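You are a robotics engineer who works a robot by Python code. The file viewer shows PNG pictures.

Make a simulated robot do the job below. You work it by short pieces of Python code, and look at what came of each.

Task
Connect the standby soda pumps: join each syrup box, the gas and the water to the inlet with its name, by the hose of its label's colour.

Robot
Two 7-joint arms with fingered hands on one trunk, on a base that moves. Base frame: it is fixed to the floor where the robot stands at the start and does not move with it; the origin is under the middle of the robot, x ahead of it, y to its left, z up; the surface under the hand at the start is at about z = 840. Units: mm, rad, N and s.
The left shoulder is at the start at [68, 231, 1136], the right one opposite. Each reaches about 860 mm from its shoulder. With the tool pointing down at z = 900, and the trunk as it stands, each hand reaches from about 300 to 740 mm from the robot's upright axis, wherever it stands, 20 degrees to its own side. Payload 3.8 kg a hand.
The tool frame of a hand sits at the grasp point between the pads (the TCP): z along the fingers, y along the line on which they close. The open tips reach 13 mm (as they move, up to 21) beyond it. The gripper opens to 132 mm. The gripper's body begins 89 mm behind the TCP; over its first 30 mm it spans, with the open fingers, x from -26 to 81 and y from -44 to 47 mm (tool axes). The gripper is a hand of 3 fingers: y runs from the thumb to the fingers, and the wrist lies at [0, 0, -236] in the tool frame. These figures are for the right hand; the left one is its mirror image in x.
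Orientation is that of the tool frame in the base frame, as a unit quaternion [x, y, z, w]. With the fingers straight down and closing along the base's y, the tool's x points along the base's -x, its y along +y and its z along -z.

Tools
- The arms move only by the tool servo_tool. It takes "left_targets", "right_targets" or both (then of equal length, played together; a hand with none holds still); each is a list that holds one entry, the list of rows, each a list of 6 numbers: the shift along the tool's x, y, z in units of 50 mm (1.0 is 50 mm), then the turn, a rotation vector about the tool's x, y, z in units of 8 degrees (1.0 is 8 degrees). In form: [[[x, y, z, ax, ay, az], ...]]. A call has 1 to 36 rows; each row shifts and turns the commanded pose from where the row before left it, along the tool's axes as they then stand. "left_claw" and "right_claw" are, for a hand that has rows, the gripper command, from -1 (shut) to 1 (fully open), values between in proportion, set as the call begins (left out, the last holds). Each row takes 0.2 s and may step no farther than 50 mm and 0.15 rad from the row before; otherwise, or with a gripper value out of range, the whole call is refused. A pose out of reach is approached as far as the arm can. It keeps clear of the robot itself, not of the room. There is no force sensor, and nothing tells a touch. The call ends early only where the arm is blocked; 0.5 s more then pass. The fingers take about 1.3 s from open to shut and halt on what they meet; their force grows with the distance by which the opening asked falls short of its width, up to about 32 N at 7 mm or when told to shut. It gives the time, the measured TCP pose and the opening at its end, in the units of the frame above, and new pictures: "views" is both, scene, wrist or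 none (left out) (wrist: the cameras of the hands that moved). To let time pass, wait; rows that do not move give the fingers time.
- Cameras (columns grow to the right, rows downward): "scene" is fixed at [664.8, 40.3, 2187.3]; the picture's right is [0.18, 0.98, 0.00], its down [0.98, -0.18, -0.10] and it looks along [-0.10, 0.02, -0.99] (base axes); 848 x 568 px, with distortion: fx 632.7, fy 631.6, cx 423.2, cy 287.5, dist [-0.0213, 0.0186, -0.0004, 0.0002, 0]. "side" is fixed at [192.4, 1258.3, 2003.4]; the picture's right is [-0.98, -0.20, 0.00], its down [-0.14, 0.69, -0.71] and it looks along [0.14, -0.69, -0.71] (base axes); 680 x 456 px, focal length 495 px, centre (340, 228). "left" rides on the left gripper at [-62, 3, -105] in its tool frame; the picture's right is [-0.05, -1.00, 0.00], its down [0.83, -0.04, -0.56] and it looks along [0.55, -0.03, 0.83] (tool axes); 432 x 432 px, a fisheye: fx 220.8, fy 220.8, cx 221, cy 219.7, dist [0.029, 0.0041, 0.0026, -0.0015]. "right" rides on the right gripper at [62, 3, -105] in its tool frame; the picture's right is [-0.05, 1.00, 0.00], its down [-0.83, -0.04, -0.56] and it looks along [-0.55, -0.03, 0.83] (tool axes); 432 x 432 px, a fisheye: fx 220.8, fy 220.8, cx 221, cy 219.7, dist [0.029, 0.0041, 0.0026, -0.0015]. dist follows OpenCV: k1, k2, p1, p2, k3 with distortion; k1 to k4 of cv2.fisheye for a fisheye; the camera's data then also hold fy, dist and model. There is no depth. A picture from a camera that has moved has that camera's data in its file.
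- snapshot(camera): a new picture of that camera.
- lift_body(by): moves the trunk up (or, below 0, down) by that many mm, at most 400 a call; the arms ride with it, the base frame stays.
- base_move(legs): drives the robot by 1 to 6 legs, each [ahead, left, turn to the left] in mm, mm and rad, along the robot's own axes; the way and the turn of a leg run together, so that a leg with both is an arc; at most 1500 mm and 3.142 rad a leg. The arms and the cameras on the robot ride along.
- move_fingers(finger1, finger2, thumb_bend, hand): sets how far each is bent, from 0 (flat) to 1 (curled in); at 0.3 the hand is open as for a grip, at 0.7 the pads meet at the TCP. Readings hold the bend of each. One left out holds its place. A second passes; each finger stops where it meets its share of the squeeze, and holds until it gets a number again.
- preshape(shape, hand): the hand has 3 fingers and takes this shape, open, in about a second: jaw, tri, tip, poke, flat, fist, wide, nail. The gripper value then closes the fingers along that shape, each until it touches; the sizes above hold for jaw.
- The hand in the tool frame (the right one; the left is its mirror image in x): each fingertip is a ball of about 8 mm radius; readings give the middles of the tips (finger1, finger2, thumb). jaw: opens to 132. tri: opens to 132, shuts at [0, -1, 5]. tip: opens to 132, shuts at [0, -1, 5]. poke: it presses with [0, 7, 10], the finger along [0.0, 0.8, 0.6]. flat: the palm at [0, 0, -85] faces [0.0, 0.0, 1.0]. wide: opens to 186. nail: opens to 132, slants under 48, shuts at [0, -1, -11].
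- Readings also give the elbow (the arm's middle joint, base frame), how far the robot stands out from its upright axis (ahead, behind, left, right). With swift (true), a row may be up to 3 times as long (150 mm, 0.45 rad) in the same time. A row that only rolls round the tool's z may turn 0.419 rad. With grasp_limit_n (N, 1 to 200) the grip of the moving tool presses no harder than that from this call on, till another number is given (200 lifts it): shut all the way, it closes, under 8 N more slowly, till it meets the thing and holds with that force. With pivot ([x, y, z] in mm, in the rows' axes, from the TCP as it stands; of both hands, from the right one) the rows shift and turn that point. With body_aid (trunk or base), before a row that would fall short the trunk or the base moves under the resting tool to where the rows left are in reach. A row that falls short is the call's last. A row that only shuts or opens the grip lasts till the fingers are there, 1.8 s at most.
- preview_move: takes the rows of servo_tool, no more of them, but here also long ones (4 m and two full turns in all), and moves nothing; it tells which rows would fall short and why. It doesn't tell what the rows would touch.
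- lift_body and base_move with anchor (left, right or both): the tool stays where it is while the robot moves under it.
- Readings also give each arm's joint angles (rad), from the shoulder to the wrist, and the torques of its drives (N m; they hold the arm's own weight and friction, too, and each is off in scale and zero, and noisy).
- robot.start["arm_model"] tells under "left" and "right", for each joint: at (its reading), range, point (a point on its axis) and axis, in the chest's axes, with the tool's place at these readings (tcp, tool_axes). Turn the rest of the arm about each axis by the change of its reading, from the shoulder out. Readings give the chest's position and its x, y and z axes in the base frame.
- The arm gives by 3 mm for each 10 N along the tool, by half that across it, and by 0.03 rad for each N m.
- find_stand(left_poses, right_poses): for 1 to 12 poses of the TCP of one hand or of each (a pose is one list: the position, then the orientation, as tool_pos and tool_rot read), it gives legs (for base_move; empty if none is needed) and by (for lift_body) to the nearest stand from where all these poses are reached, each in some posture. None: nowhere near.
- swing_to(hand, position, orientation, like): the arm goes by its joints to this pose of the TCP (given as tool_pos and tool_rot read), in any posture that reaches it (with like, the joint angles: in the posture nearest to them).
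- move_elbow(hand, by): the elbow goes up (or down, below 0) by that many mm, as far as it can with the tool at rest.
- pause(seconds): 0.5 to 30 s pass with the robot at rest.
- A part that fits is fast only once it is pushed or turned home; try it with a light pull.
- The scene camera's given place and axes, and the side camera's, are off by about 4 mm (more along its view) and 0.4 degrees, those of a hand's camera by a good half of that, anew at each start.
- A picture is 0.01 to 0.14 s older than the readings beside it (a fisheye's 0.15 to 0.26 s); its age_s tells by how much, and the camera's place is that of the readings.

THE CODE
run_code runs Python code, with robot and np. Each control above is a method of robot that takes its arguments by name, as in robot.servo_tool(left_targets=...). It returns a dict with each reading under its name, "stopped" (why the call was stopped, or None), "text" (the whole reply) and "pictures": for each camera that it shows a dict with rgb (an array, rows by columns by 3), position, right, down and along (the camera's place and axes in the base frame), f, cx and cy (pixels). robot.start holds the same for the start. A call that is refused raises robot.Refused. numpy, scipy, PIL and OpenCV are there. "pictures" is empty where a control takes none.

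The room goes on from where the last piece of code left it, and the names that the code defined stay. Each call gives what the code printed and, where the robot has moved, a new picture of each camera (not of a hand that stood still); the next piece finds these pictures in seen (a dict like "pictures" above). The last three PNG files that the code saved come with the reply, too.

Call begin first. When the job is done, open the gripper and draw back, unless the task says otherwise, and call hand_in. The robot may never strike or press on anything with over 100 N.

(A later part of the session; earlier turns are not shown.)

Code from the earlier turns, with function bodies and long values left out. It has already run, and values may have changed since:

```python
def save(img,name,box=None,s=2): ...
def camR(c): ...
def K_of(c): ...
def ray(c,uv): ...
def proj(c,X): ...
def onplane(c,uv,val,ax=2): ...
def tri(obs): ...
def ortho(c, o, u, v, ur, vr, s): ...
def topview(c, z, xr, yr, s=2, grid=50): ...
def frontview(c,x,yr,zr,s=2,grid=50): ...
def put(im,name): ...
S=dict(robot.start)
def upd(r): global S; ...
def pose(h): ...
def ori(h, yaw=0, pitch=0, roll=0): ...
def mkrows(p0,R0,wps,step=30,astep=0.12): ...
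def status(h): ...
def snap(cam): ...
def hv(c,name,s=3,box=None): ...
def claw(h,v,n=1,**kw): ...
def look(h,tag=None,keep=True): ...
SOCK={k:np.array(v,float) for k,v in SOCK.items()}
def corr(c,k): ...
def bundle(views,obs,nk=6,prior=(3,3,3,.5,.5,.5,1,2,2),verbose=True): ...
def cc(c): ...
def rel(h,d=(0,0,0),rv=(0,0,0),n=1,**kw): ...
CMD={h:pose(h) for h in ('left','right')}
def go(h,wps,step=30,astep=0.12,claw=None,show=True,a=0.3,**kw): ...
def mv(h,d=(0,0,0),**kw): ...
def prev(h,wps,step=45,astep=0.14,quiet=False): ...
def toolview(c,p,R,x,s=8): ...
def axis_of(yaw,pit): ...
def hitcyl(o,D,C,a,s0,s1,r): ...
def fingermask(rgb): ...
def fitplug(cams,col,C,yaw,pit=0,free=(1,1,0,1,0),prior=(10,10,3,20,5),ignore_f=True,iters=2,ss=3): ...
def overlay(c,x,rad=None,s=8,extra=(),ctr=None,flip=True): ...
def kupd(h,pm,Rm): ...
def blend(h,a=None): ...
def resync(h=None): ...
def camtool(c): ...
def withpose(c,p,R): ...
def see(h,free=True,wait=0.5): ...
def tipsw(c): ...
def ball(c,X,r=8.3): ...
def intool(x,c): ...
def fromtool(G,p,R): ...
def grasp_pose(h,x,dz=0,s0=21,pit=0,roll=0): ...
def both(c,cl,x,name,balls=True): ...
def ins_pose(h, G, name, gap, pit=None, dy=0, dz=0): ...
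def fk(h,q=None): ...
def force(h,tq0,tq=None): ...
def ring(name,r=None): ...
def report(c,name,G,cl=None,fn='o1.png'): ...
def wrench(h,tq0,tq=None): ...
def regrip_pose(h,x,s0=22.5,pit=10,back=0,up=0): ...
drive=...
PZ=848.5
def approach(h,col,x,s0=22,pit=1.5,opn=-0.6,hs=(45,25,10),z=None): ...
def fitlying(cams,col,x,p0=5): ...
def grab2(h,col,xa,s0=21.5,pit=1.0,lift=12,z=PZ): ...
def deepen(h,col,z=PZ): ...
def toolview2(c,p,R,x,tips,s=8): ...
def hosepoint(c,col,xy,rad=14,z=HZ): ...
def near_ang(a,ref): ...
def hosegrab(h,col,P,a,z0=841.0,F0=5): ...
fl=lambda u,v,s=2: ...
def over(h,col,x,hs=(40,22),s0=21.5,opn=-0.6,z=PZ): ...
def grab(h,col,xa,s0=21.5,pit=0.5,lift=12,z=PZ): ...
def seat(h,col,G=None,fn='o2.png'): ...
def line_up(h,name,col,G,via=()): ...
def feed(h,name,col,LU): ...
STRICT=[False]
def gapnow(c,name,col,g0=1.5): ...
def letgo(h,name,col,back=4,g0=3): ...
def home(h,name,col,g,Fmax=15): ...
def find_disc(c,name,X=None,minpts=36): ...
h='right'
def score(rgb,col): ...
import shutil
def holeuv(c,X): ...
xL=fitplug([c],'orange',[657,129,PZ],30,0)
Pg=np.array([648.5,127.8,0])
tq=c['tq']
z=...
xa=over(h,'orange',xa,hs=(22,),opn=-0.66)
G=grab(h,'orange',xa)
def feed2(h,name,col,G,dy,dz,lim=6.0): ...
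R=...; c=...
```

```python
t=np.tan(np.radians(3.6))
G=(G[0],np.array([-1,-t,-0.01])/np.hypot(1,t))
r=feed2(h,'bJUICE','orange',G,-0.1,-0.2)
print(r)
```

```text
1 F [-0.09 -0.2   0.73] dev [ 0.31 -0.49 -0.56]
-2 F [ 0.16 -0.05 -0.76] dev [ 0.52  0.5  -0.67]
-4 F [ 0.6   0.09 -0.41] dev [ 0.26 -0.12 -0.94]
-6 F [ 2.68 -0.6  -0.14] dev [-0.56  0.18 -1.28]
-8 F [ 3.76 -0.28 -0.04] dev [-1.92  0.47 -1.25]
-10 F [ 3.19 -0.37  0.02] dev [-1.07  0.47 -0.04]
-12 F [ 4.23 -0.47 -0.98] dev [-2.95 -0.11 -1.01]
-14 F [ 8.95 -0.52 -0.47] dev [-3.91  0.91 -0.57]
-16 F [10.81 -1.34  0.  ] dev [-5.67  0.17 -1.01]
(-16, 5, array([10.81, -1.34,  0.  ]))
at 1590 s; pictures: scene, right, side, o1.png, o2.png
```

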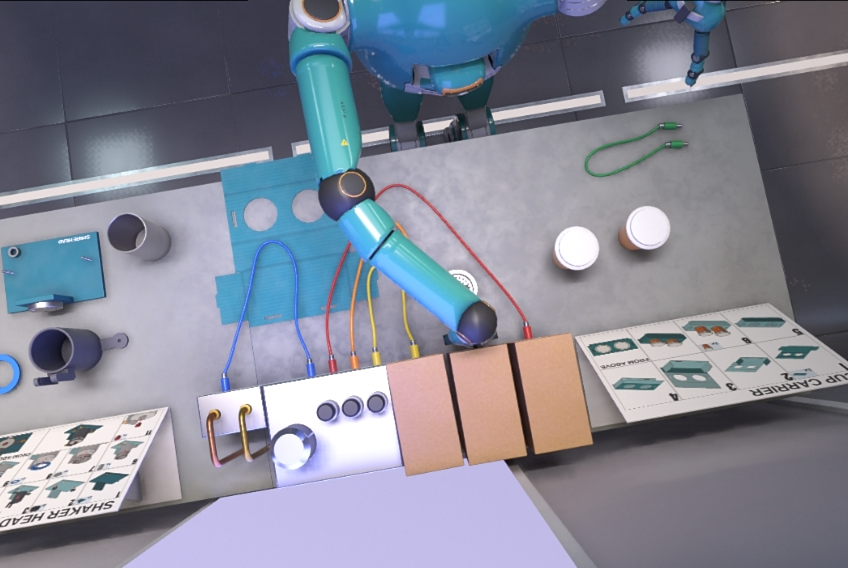

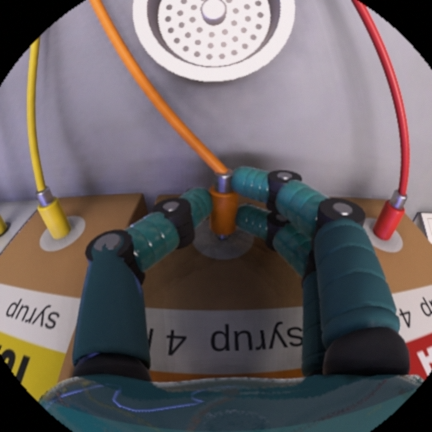

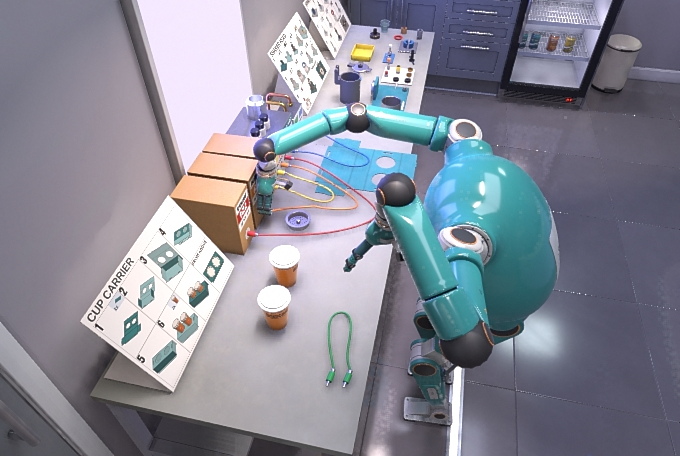

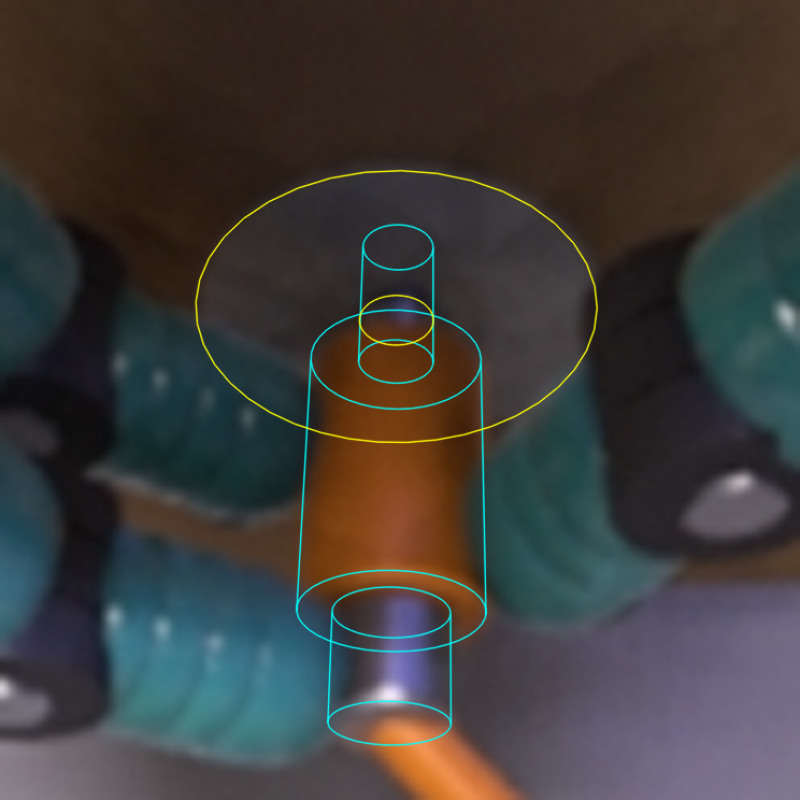

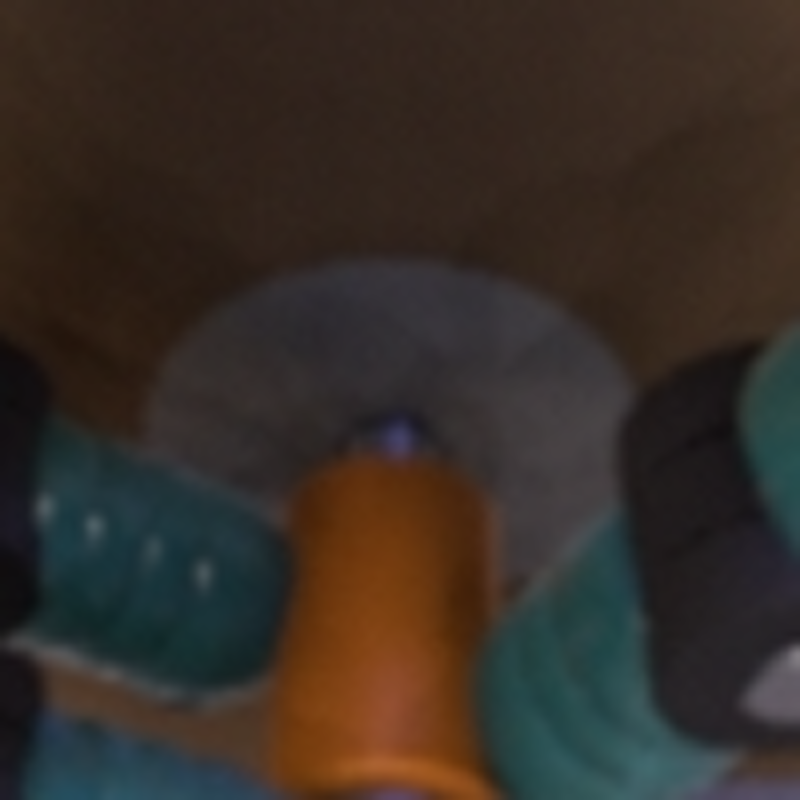

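```python
g=letgo(h,'bJUICE','orange',g0=5)
```

```text
right w 24.0 bend [0.63, 0.63, 0.63] tips [[12.4, 20.2, 5.3], [-12.0, 20.8, 4.9], [0.4, -22.1, 4.6]]
gap (7.4, True) [661.18 131.13 893.45  -0.64   0.  ] [ 0.   -0.09  2.25]
at 1595 s; pictures: scene, right, side, o1.png
```

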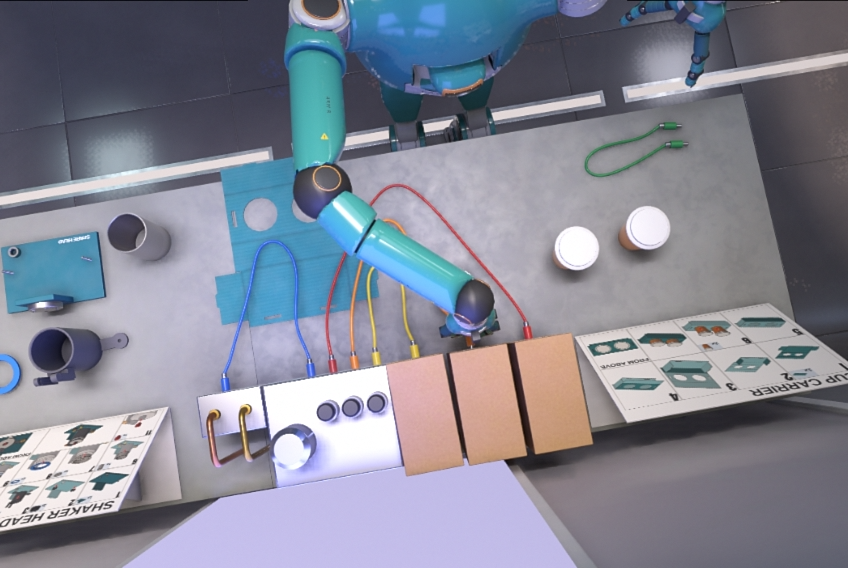

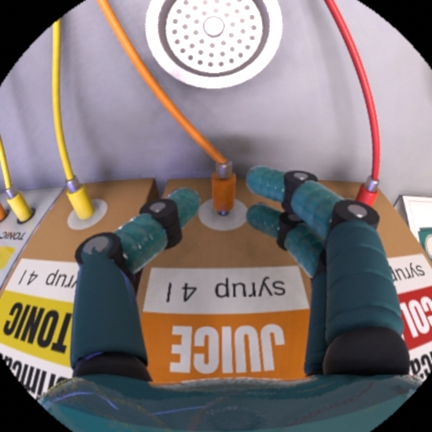

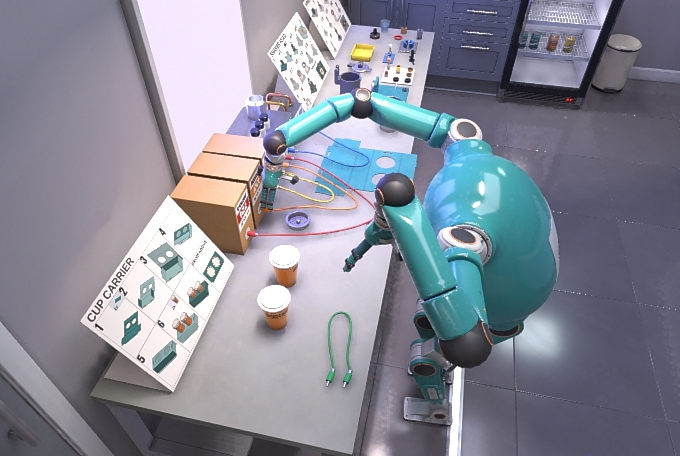

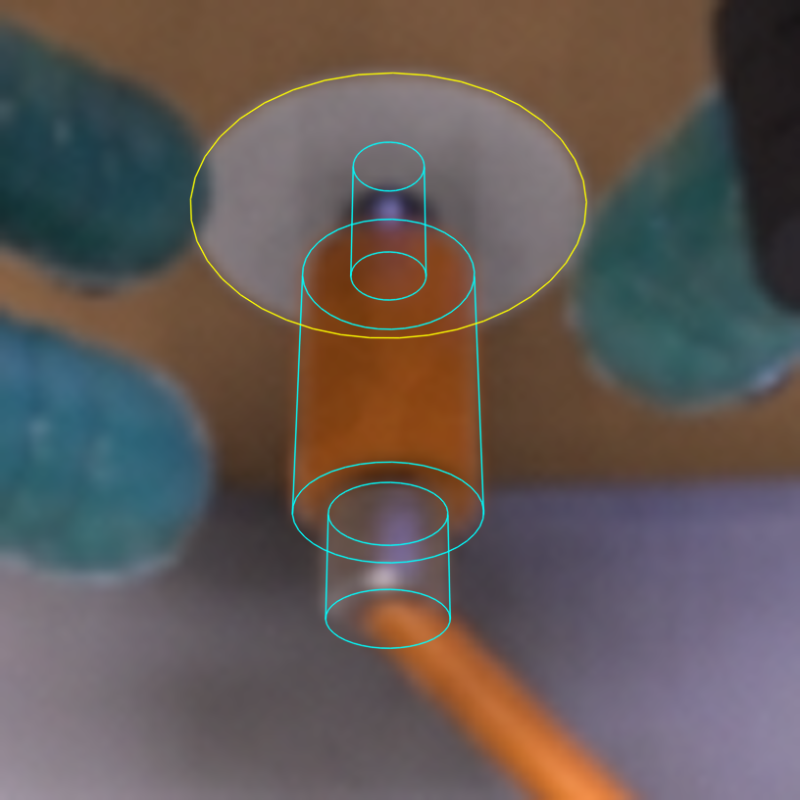

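```python
g[2][0]+=1.0
g=home(h,'bJUICE','orange',g,Fmax=16)
```

```text
right w 8.0 bend [0.67, 0.66, 0.68] tips [[11.7, 12.7, 4.7], [-12.1, 13.7, 4.6], [-0.9, -13.8, 5.1]]
right w 8.5 bend [0.68, 0.67, 0.68] tips [[12.8, 11.5, 5.6], [-12.0, 14.6, 5.3], [0.3, -12.5, 3.3]]
closed [-0.16  0.59 -0.1 ] (7.6, True)
2 [3.25 0.01 0.39] [ 0.96 -0.76 -0.32] (7.5, True) -7.4
4 [ 6.28 -0.05  0.08] [ 0.9  -0.41 -1.3 ] (7.6, True) -7.3
6 [ 9.61 -0.82  0.06] [ 2.21  0.26 -0.45] (6.6, True) -7.0
8 [10.96 -0.65  0.25] [ 3.1  -0.39 -1.44] (5.9, True) -6.8
10 [13.81 -0.39  1.01] [ 3.33 -0.05 -0.65] (5.3, True) -7.2
12 [10.39 -0.21  0.5 ] [ 7.41 -0.46  0.72] (0.8, True) -7.5
14 [13.29 -0.55  0.07] [ 7.61 -0.43  0.69] (1.1, True) -7.0
16 [17.83 -1.3   0.75] [ 7.7  -0.02  1.29] (0.8, True) -7.2
pull 4.0 [-3.4   1.29  0.59] [ 6.69 -0.48  0.48] (0.6, True)
again [17.35  1.86  1.07] (0.6, True)
right w 25.1 bend [0.63, 0.63, 0.63] tips [[12.0, 20.0, 5.4], [-11.9, 21.0, 5.3], [-0.3, -21.4, 3.8]]
gap (0.3, True) [668.29 130.85 892.19  -1.26   0.  ] [ 0.   -0.82  0.99]
at 1619 s; pictures: scene, right, side, o1.png
```

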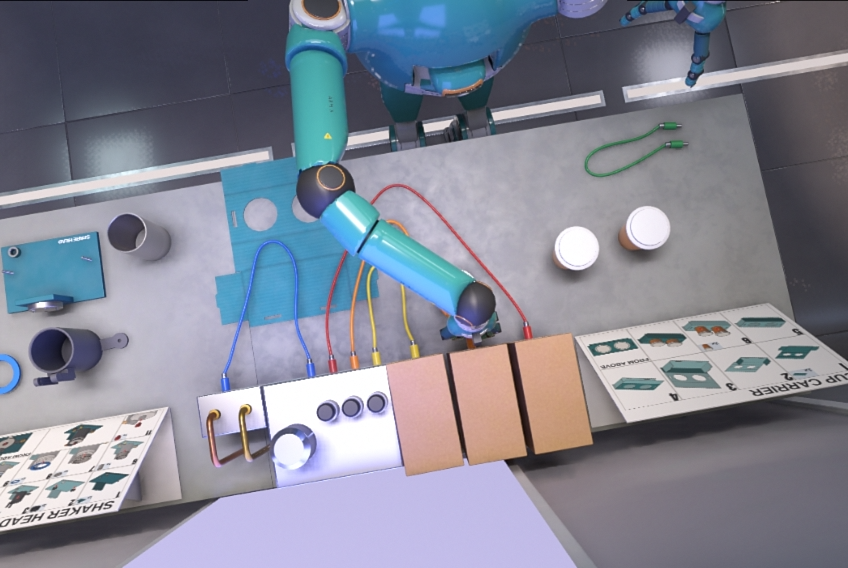

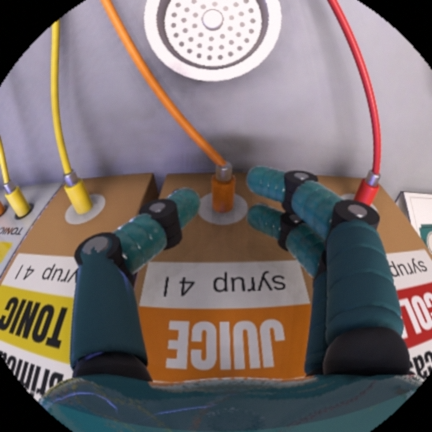

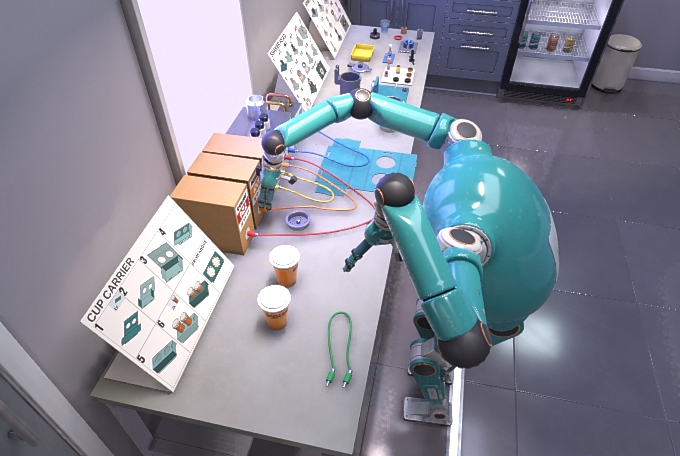

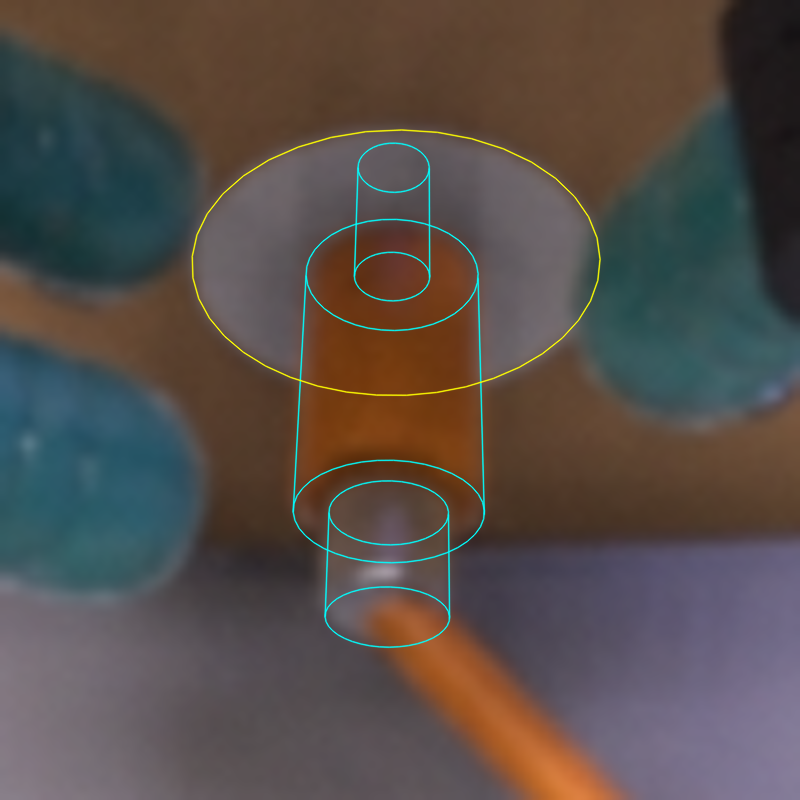

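```python
p,R=CMD[h]
go(h,[(p+[-30,0,25],R),([520,110,1010],ori(h,0,0)),([470,80,1040],ori(h,-60,0))],step=20,show=False)
upd(robot.preshape(shape='nail',hand=h)); claw(h,-0.7,n=4)
drive([[-130,0,0],[0,380,0]]); status(h)
wp=[([345,462,1020],ori(h,-120,0)),([342,462,1000],ori(h,-172,0)),([342,462,838],ori(h,-172,0))]
prev(h,wp)
cs=snap('scene'); put(topview(cs,845,(200,600),(300,800),s=2,grid=50),'o1.png')
```

```text
right w 19.5 bend [0.7, 0.7, 0.53] tips [[12.5, 17.7, -10.5], [-11.3, 17.7, -10.9], [0.3, -19.0, -11.7]]
base [-138.7, 578.3, -0.002] chest [-104.5, 575.2, 1113.8]
right pos [ 337.9  457.3 1040.6] yaw/roll/pitch [-60.41   0.1   -0.06] w 19.5 q [ 2.48  1.07 -1.76  1.77  2.11 -1.43  0.57] elbow [177.9, 204.8, 1301.0] t 1632.0
19 rows: every row is in reach
at 1632 s; pictures: scene, right, left, side, o1.png
```

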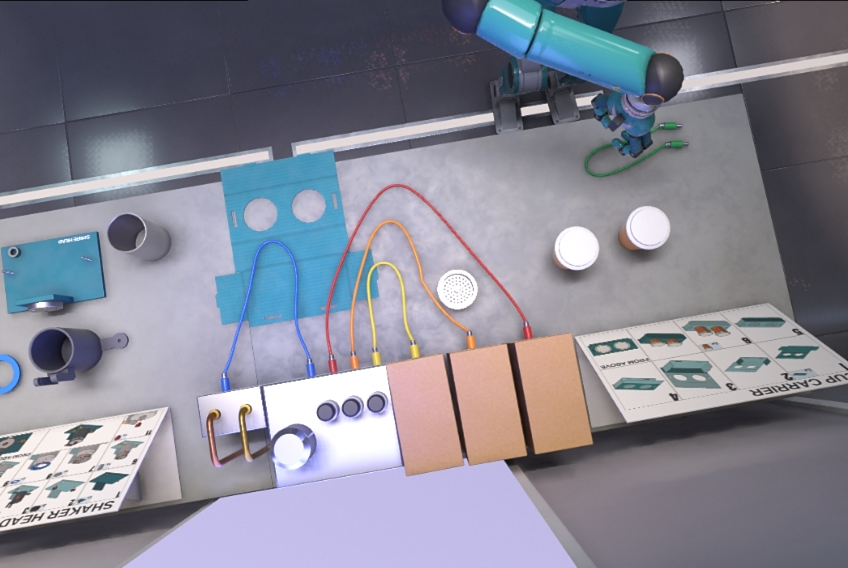

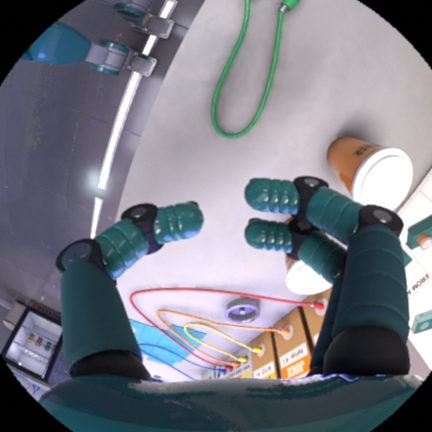

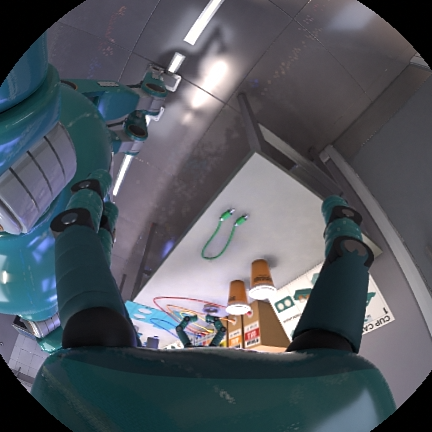

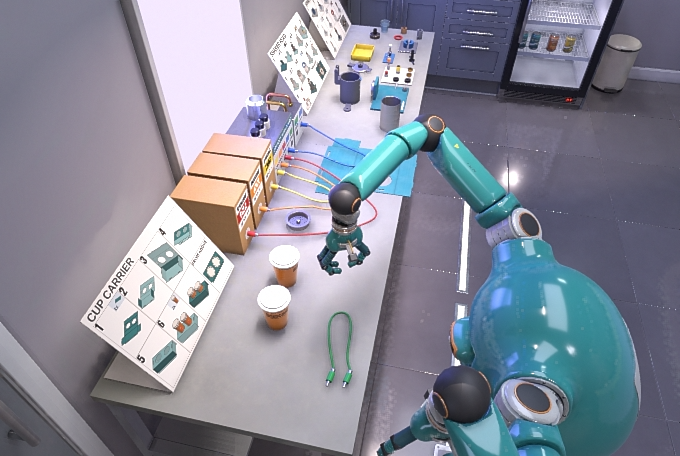

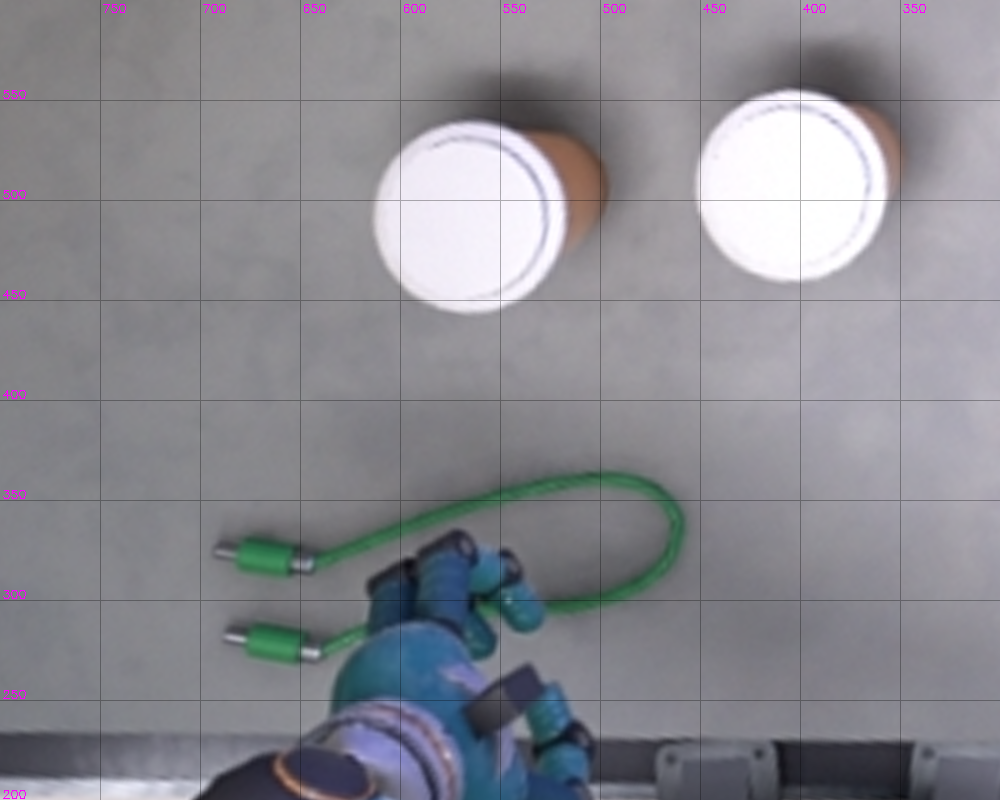

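```python
go(h,[([338,458,1020],ori(h,-120,0)),([338,457,1000],ori(h,-172,0)),([338,457,900],ori(h,-172,0))],step=15)
c=see(h); o=hosepoint(c,'green',[340,456]); print(o)
sc=(score(c['rgb'],'green')*255).astype(np.uint8); save(np.dstack([sc]*3),'o3.png')
put(topview(c,844,(280,420),(400,560),s=6,grid=10),'o1.png')
```

```text
right pos [338.3 457.7 898.8] yaw/roll/pitch [-172.09   -0.36    0.2 ] w 19.5 q [ 2.43  0.94 -2.11  1.87  2.02 -1.    2.56] elbow [202.3, 233.7, 1285.5] t 1637.2
(array([339.99, 455.81, 844.  ]), np.float64(176.99695162705657))
at 1638 s; pictures: scene, right, side, o3.png, o1.png
```

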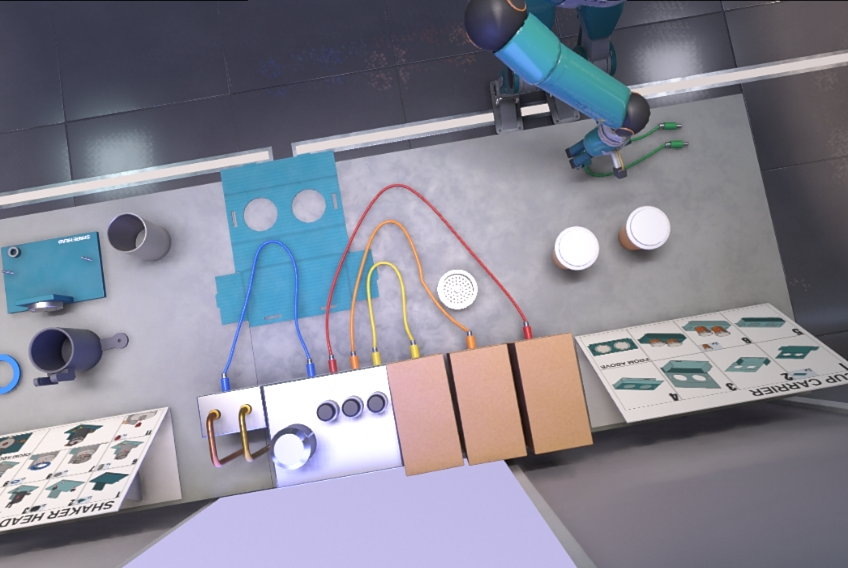

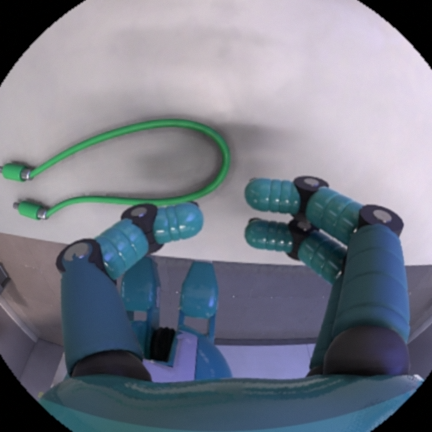

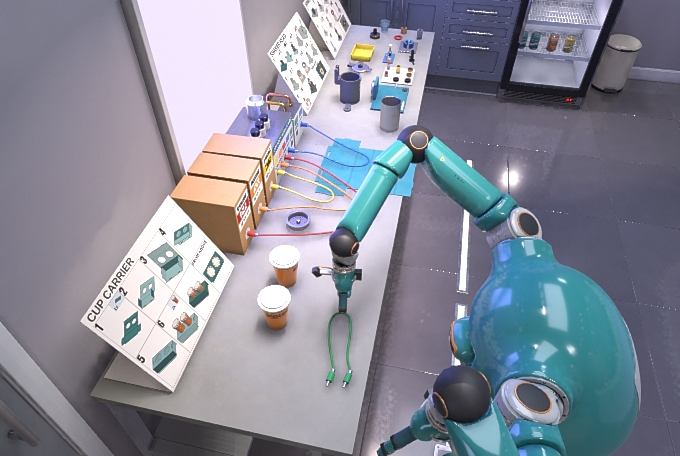

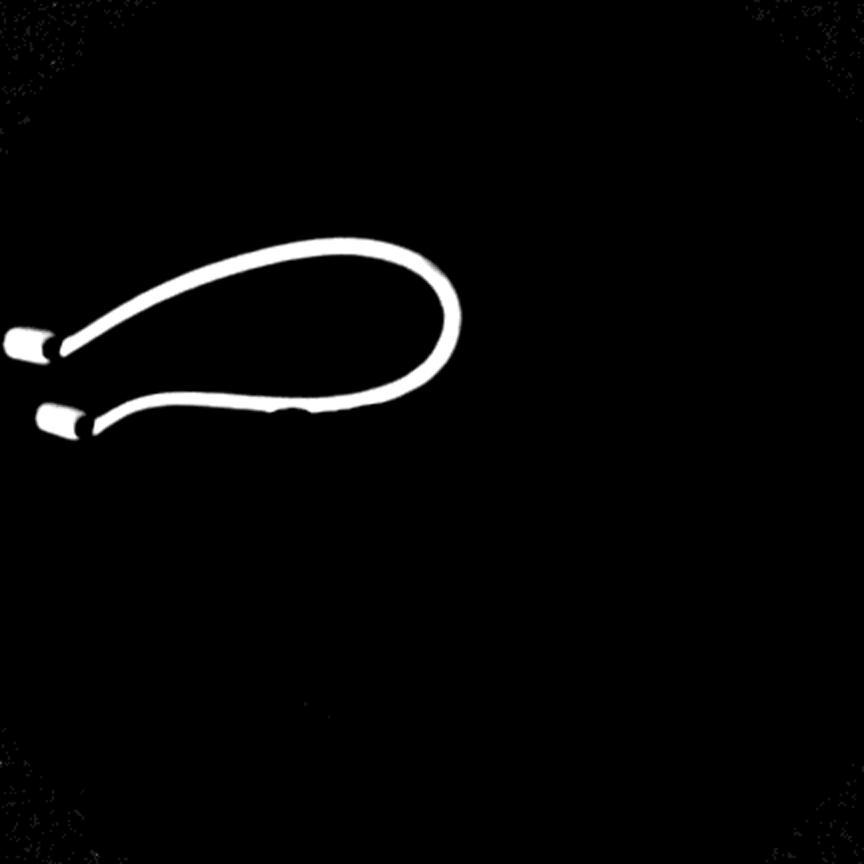

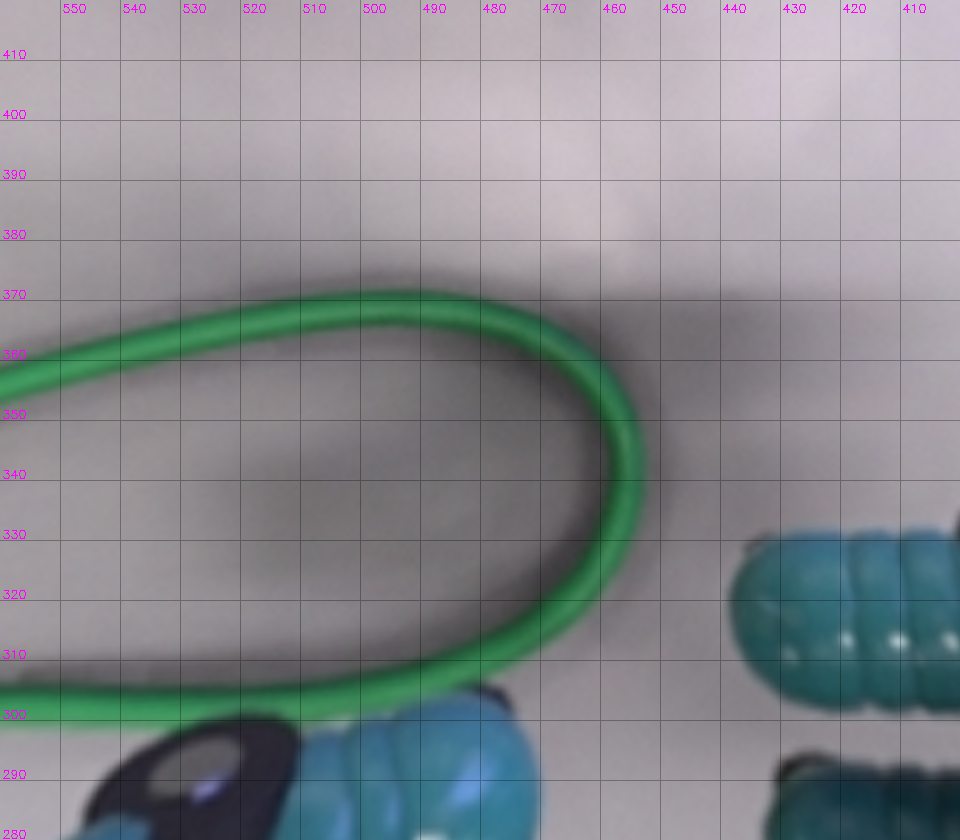

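```python
P,a=hosegrab(h,'green',[342,455.8],-177)
claw(h,-1,n=2,grasp_limit_n=8); status(h)
if S[h+'_fingertips'][2][1]<-7:
    R=CMD[h][1]
    wp=[([336,480,930],R),([326,540,1030],R),([330,590,1100],ori(h,-165,0)),([350,590,1135],ori(h,-160,0))]
    if prev(h,wp): go(h,wp,step=8)
c=see(h,wait=1.5); print(c['tips'])
```

```text
hose [342.02 455.42 844.  ] -176.59243892828403
0 F [-0.18  0.11 -0.96] z 841.7
-2 F [-0.3   0.11 -0.39] z 838.4
-3.5 F [-0.19  0.23 -2.18] z 837.0
-5 F [ 0.47  0.1  -2.17] z 837.8
-6.5 F [-0.24  0.96 -5.66] z 837.6
right w 0.0 bend [0.76, 0.75, 0.88] tips [[12.4, 5.1, -11.1], [-11.8, 7.8, -10.4], [-0.2, -12.1, -11.5]]
w 0.0 [[ 12.4   5.1 -11.1]
 [-11.9   7.  -10. ]
 [  1.3 -10.3 -10.7]]
right w 0.0 bend [0.76, 0.75, 0.87] tips [[12.4, 5.1, -11.1], [-12.3, 6.0, -10.6], [1.3, -10.3, -10.7]]
right pos [341.1 454.9 859. ] yaw/roll/pitch [-176.56    0.11    0.12] w 0.0 q [ 2.38  0.88 -2.16  1.85  1.98 -0.9   2.65] elbow [217.3, 250.2, 1270.6] t 1650.5
8 rows: every row is in reach
right pos [ 350.7  589.2 1137.1] yaw/roll/pitch [-160.08    0.07    0.25] w 0.0 q [ 2.65  0.65 -1.76  1.25  2.33 -1.6   2.27] elbow [184.6, 343.9, 1344.3] t 1660.1
[[ 12.4   5.1 -11.1]
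 [-12.3   6.  -10.6]
 [  0.8  -9.8 -11.9]]
at 1663 s; pictures: scene, right, side, o2.png
```

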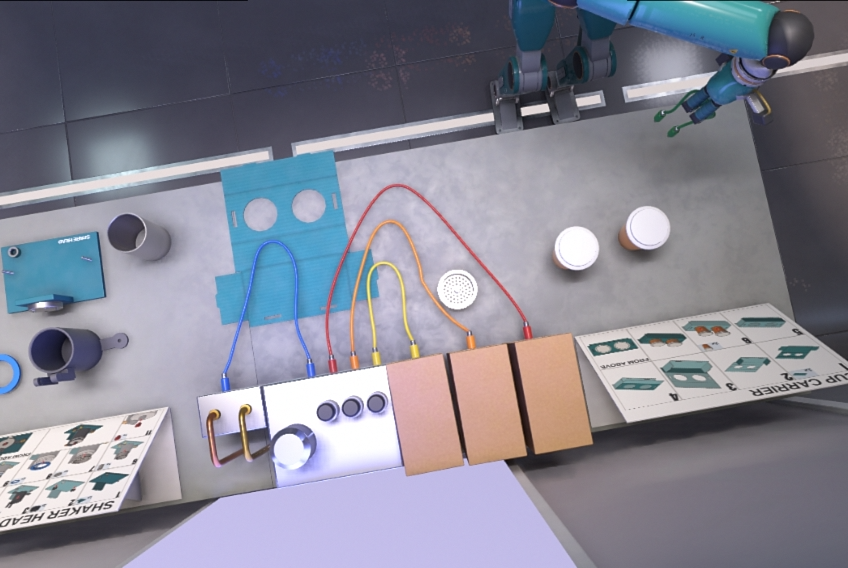

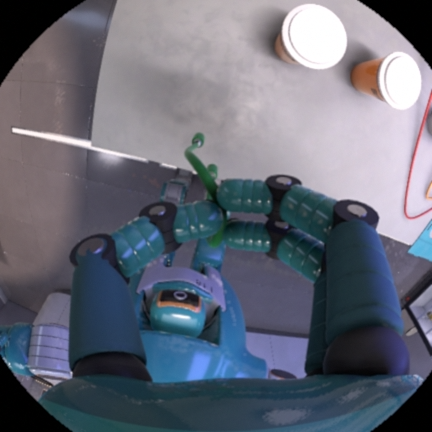

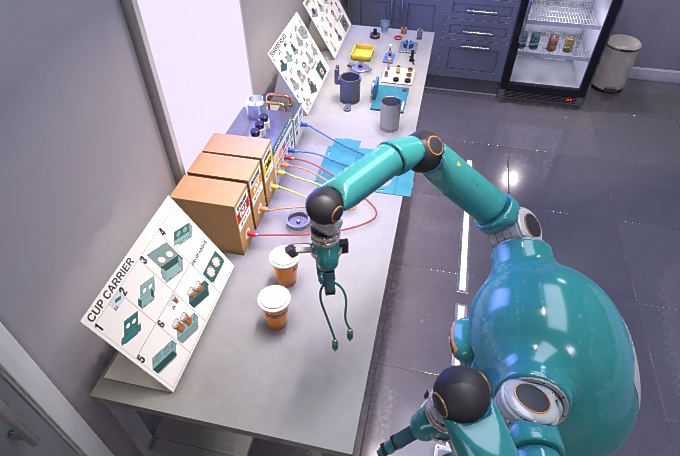

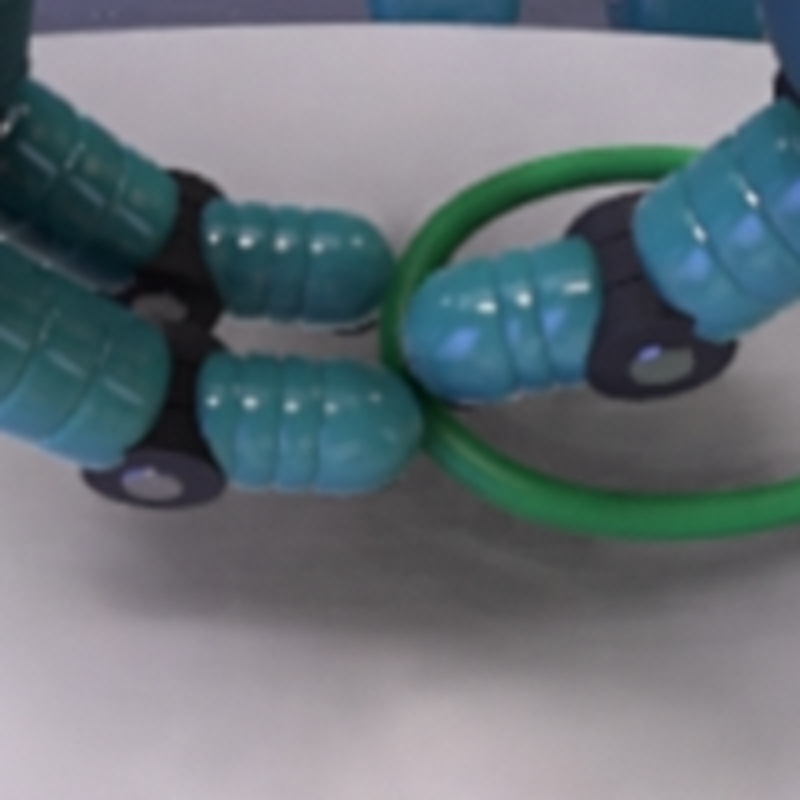

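```python
wp=[([350,540,1145],ori(h,-80,0)),([350,490,1145],ori(h,0,0)),([350,450,1145],ori(h,90,0,-12))]
if prev(h,wp):
    go(h,wp,step=8,astep=0.07)
    drive([[0,-360,0]]); drive([[0,-365,0]]); drive([[100,0,0]]); status(h)
c=see(h,wait=2); print(c['tips']); cs=snap('scene')
put(topview(cs,880,(300,700),(-450,-100),s=2.5,grid=50),'o1.png')
```

```text
32 rows: every row is in reach
right pos [ 350.   451.2 1143.1] yaw/roll/pitch [ 89.83 -12.26   0.1 ] w 0.0 q [ 2.33  1.09 -1.23  1.72  1.88 -1.77 -1.95] elbow [185.2, 193.3, 1278.7] t 1678.7
base [-135.2, 214.8, -0.002] chest [-105.4, 215.0, 1111.8]
base [-135.8, -152.9, 0.005] chest [-106.1, -152.8, 1112.9]
base [-35.6, -151.6, 0.006] chest [-4.3, -151.6, 1113.6]
right pos [ 450.2 -271.4 1143.9] yaw/roll/pitch [ 90.65 -12.26   0.01] w 0.0 q [ 2.33  1.09 -1.23  1.72  1.89 -1.78 -1.95] elbow [290.9, -532.2, 1279.2] t 1692.4
[[ 12.4   5.1 -11.1]
 [-12.3   6.  -10.6]
 [  0.8  -9.8 -11.9]]
at 1696 s; pictures: scene, right, left, side, o1.png
```

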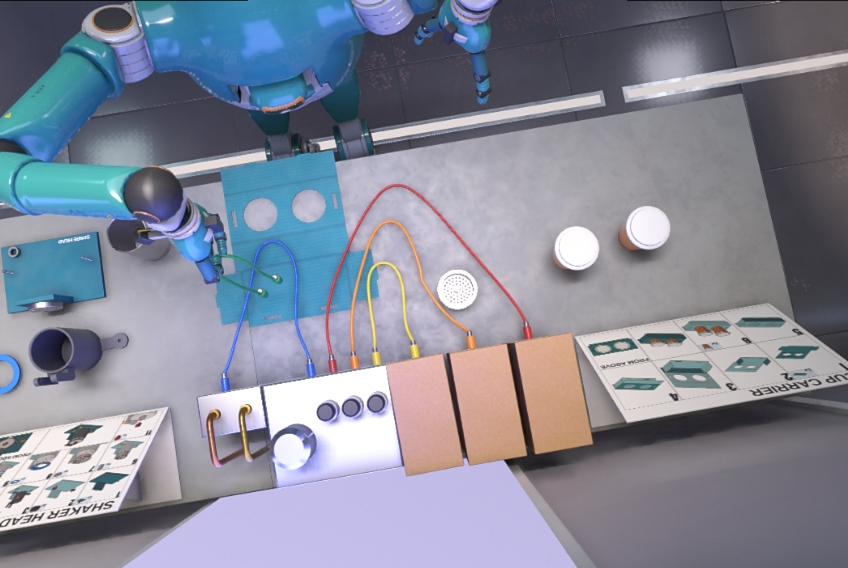

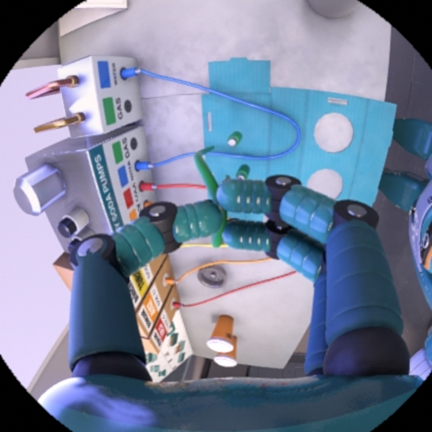

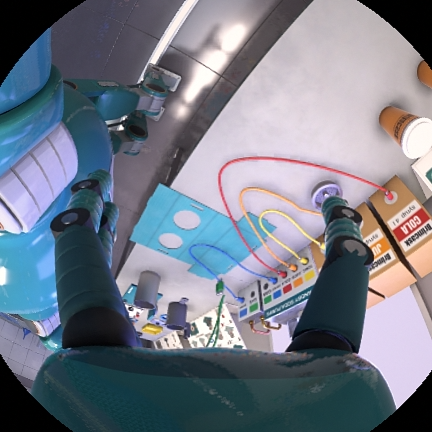

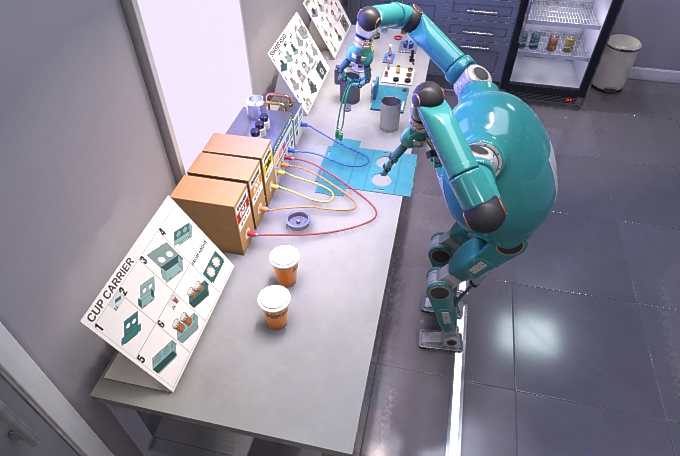

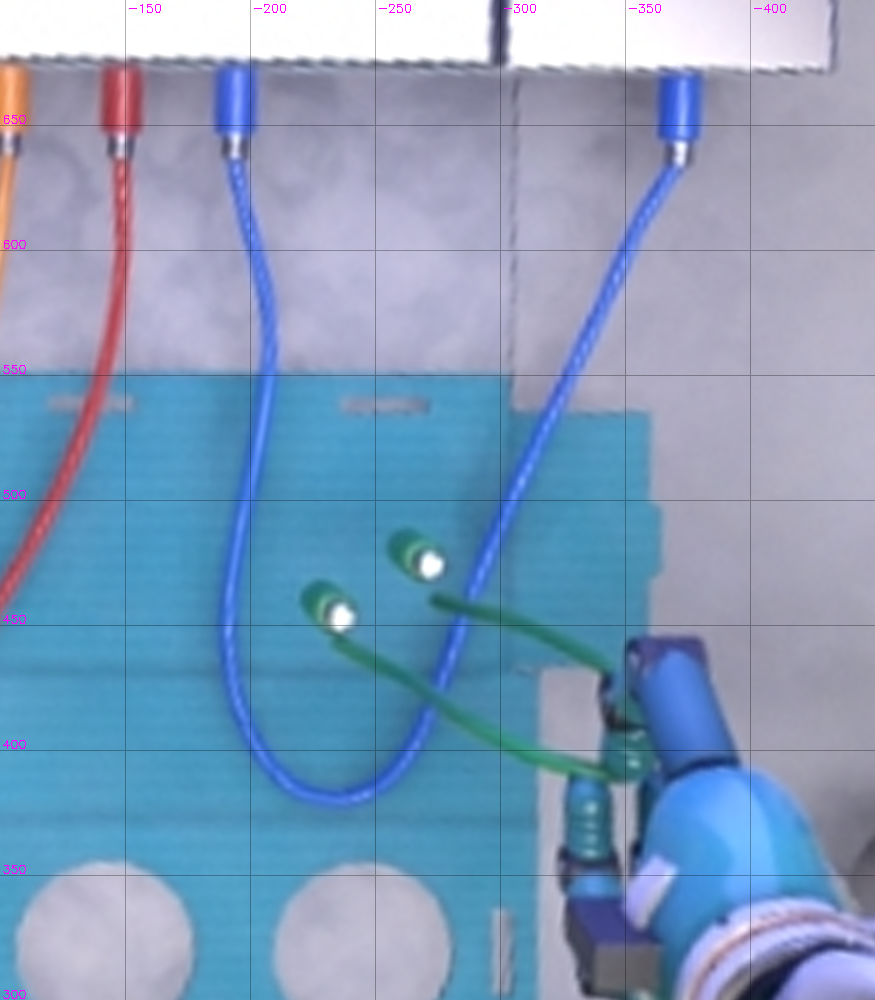

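```python
R2=ori(h,88,0,-12)
wp=[([590,-300,1115],R2)]
if prev(h,wp): go(h,wp,step=5)
upd(robot.pause(seconds=12))
c=see(h); cs=snap('scene'); cl=snap('left')
put(topview(cs,900,(450,700),(-450,-150),s=3,grid=50),'o1.png')
save(cl['rgb'],'o2.png',box=(180,240,320,360),s=7)
```

```text
4 rows: every row is in reach
right pos [ 592.5 -299.4 1113.8] yaw/roll/pitch [ 88.24 -12.18  -0.3 ] w 0.0 q [ 2.25  0.9  -1.31  1.16  1.7  -1.73 -2.34] elbow [328.3, -482.9, 1250.3] t 1706.9
at 1720 s; pictures: scene, right, side, o1.png, o2.png
```

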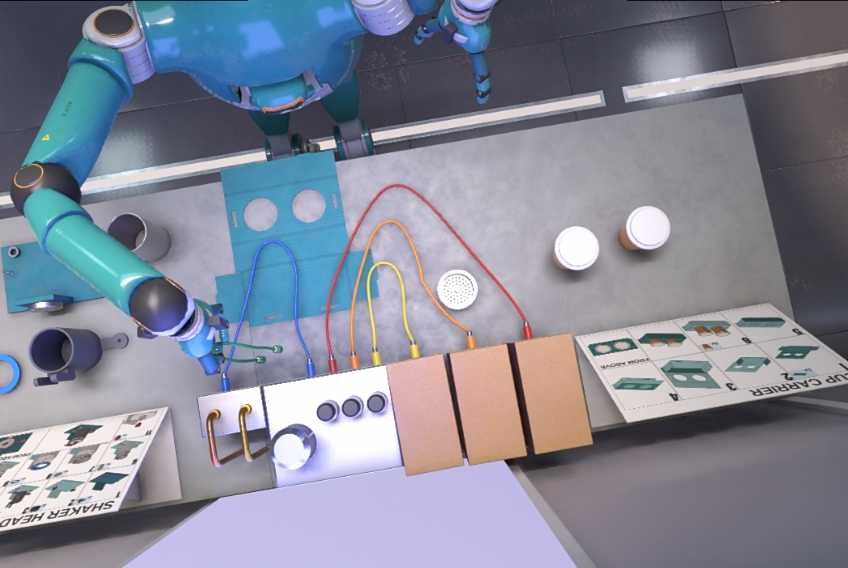

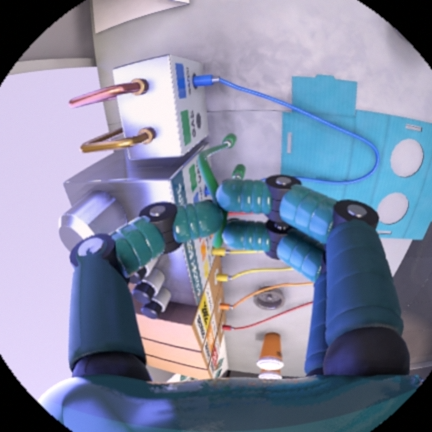

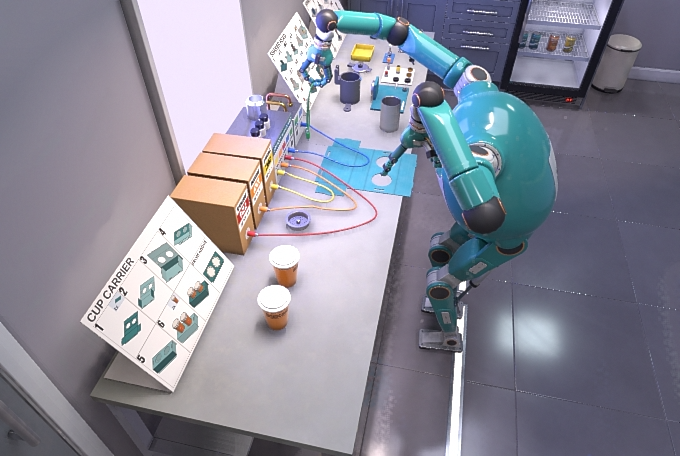

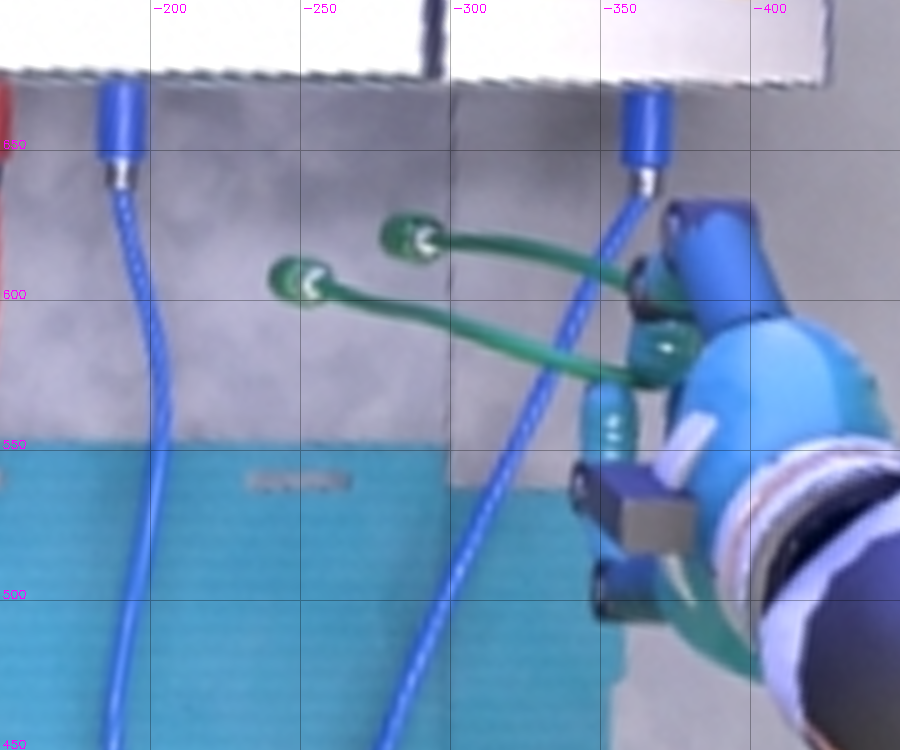

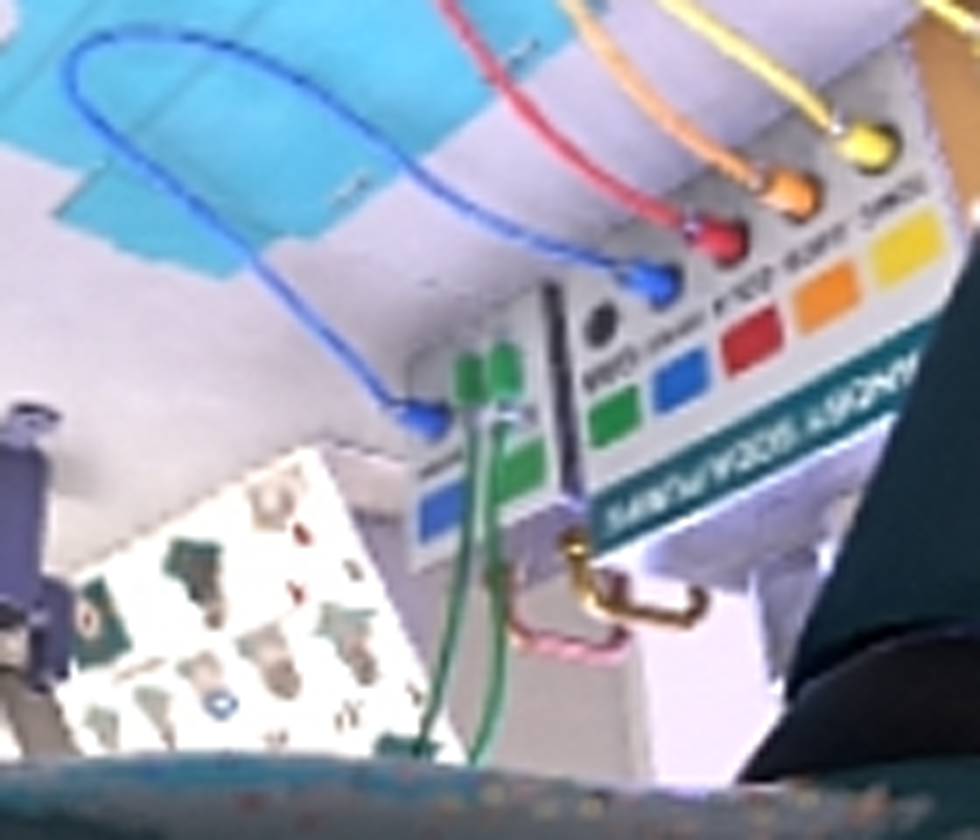

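```python
wp=[([606,-302,1082],R2),([602,-302,1064],R2),([583,-300,1050],R2),([555,-296,1028],R2),([515,-290,998],R2)]
if prev(h,wp): go(h,wp,step=4)
c=see(h); cs=snap('scene')
put(topview(cs,850,(350,700),(-450,-150),s=3,grid=50),'o1.png')
```

```text
6 rows: every row is in reach
right pos [ 514.3 -288.8 1000.7] yaw/roll/pitch [ 88.18 -11.77   0.27] w 0.0 q [ 2.04  1.07 -1.32  1.73  1.64 -1.54 -1.98] elbow [314.0, -544.0, 1209.1] t 1729.0
at 1730 s; pictures: scene, right, side, o1.png
```

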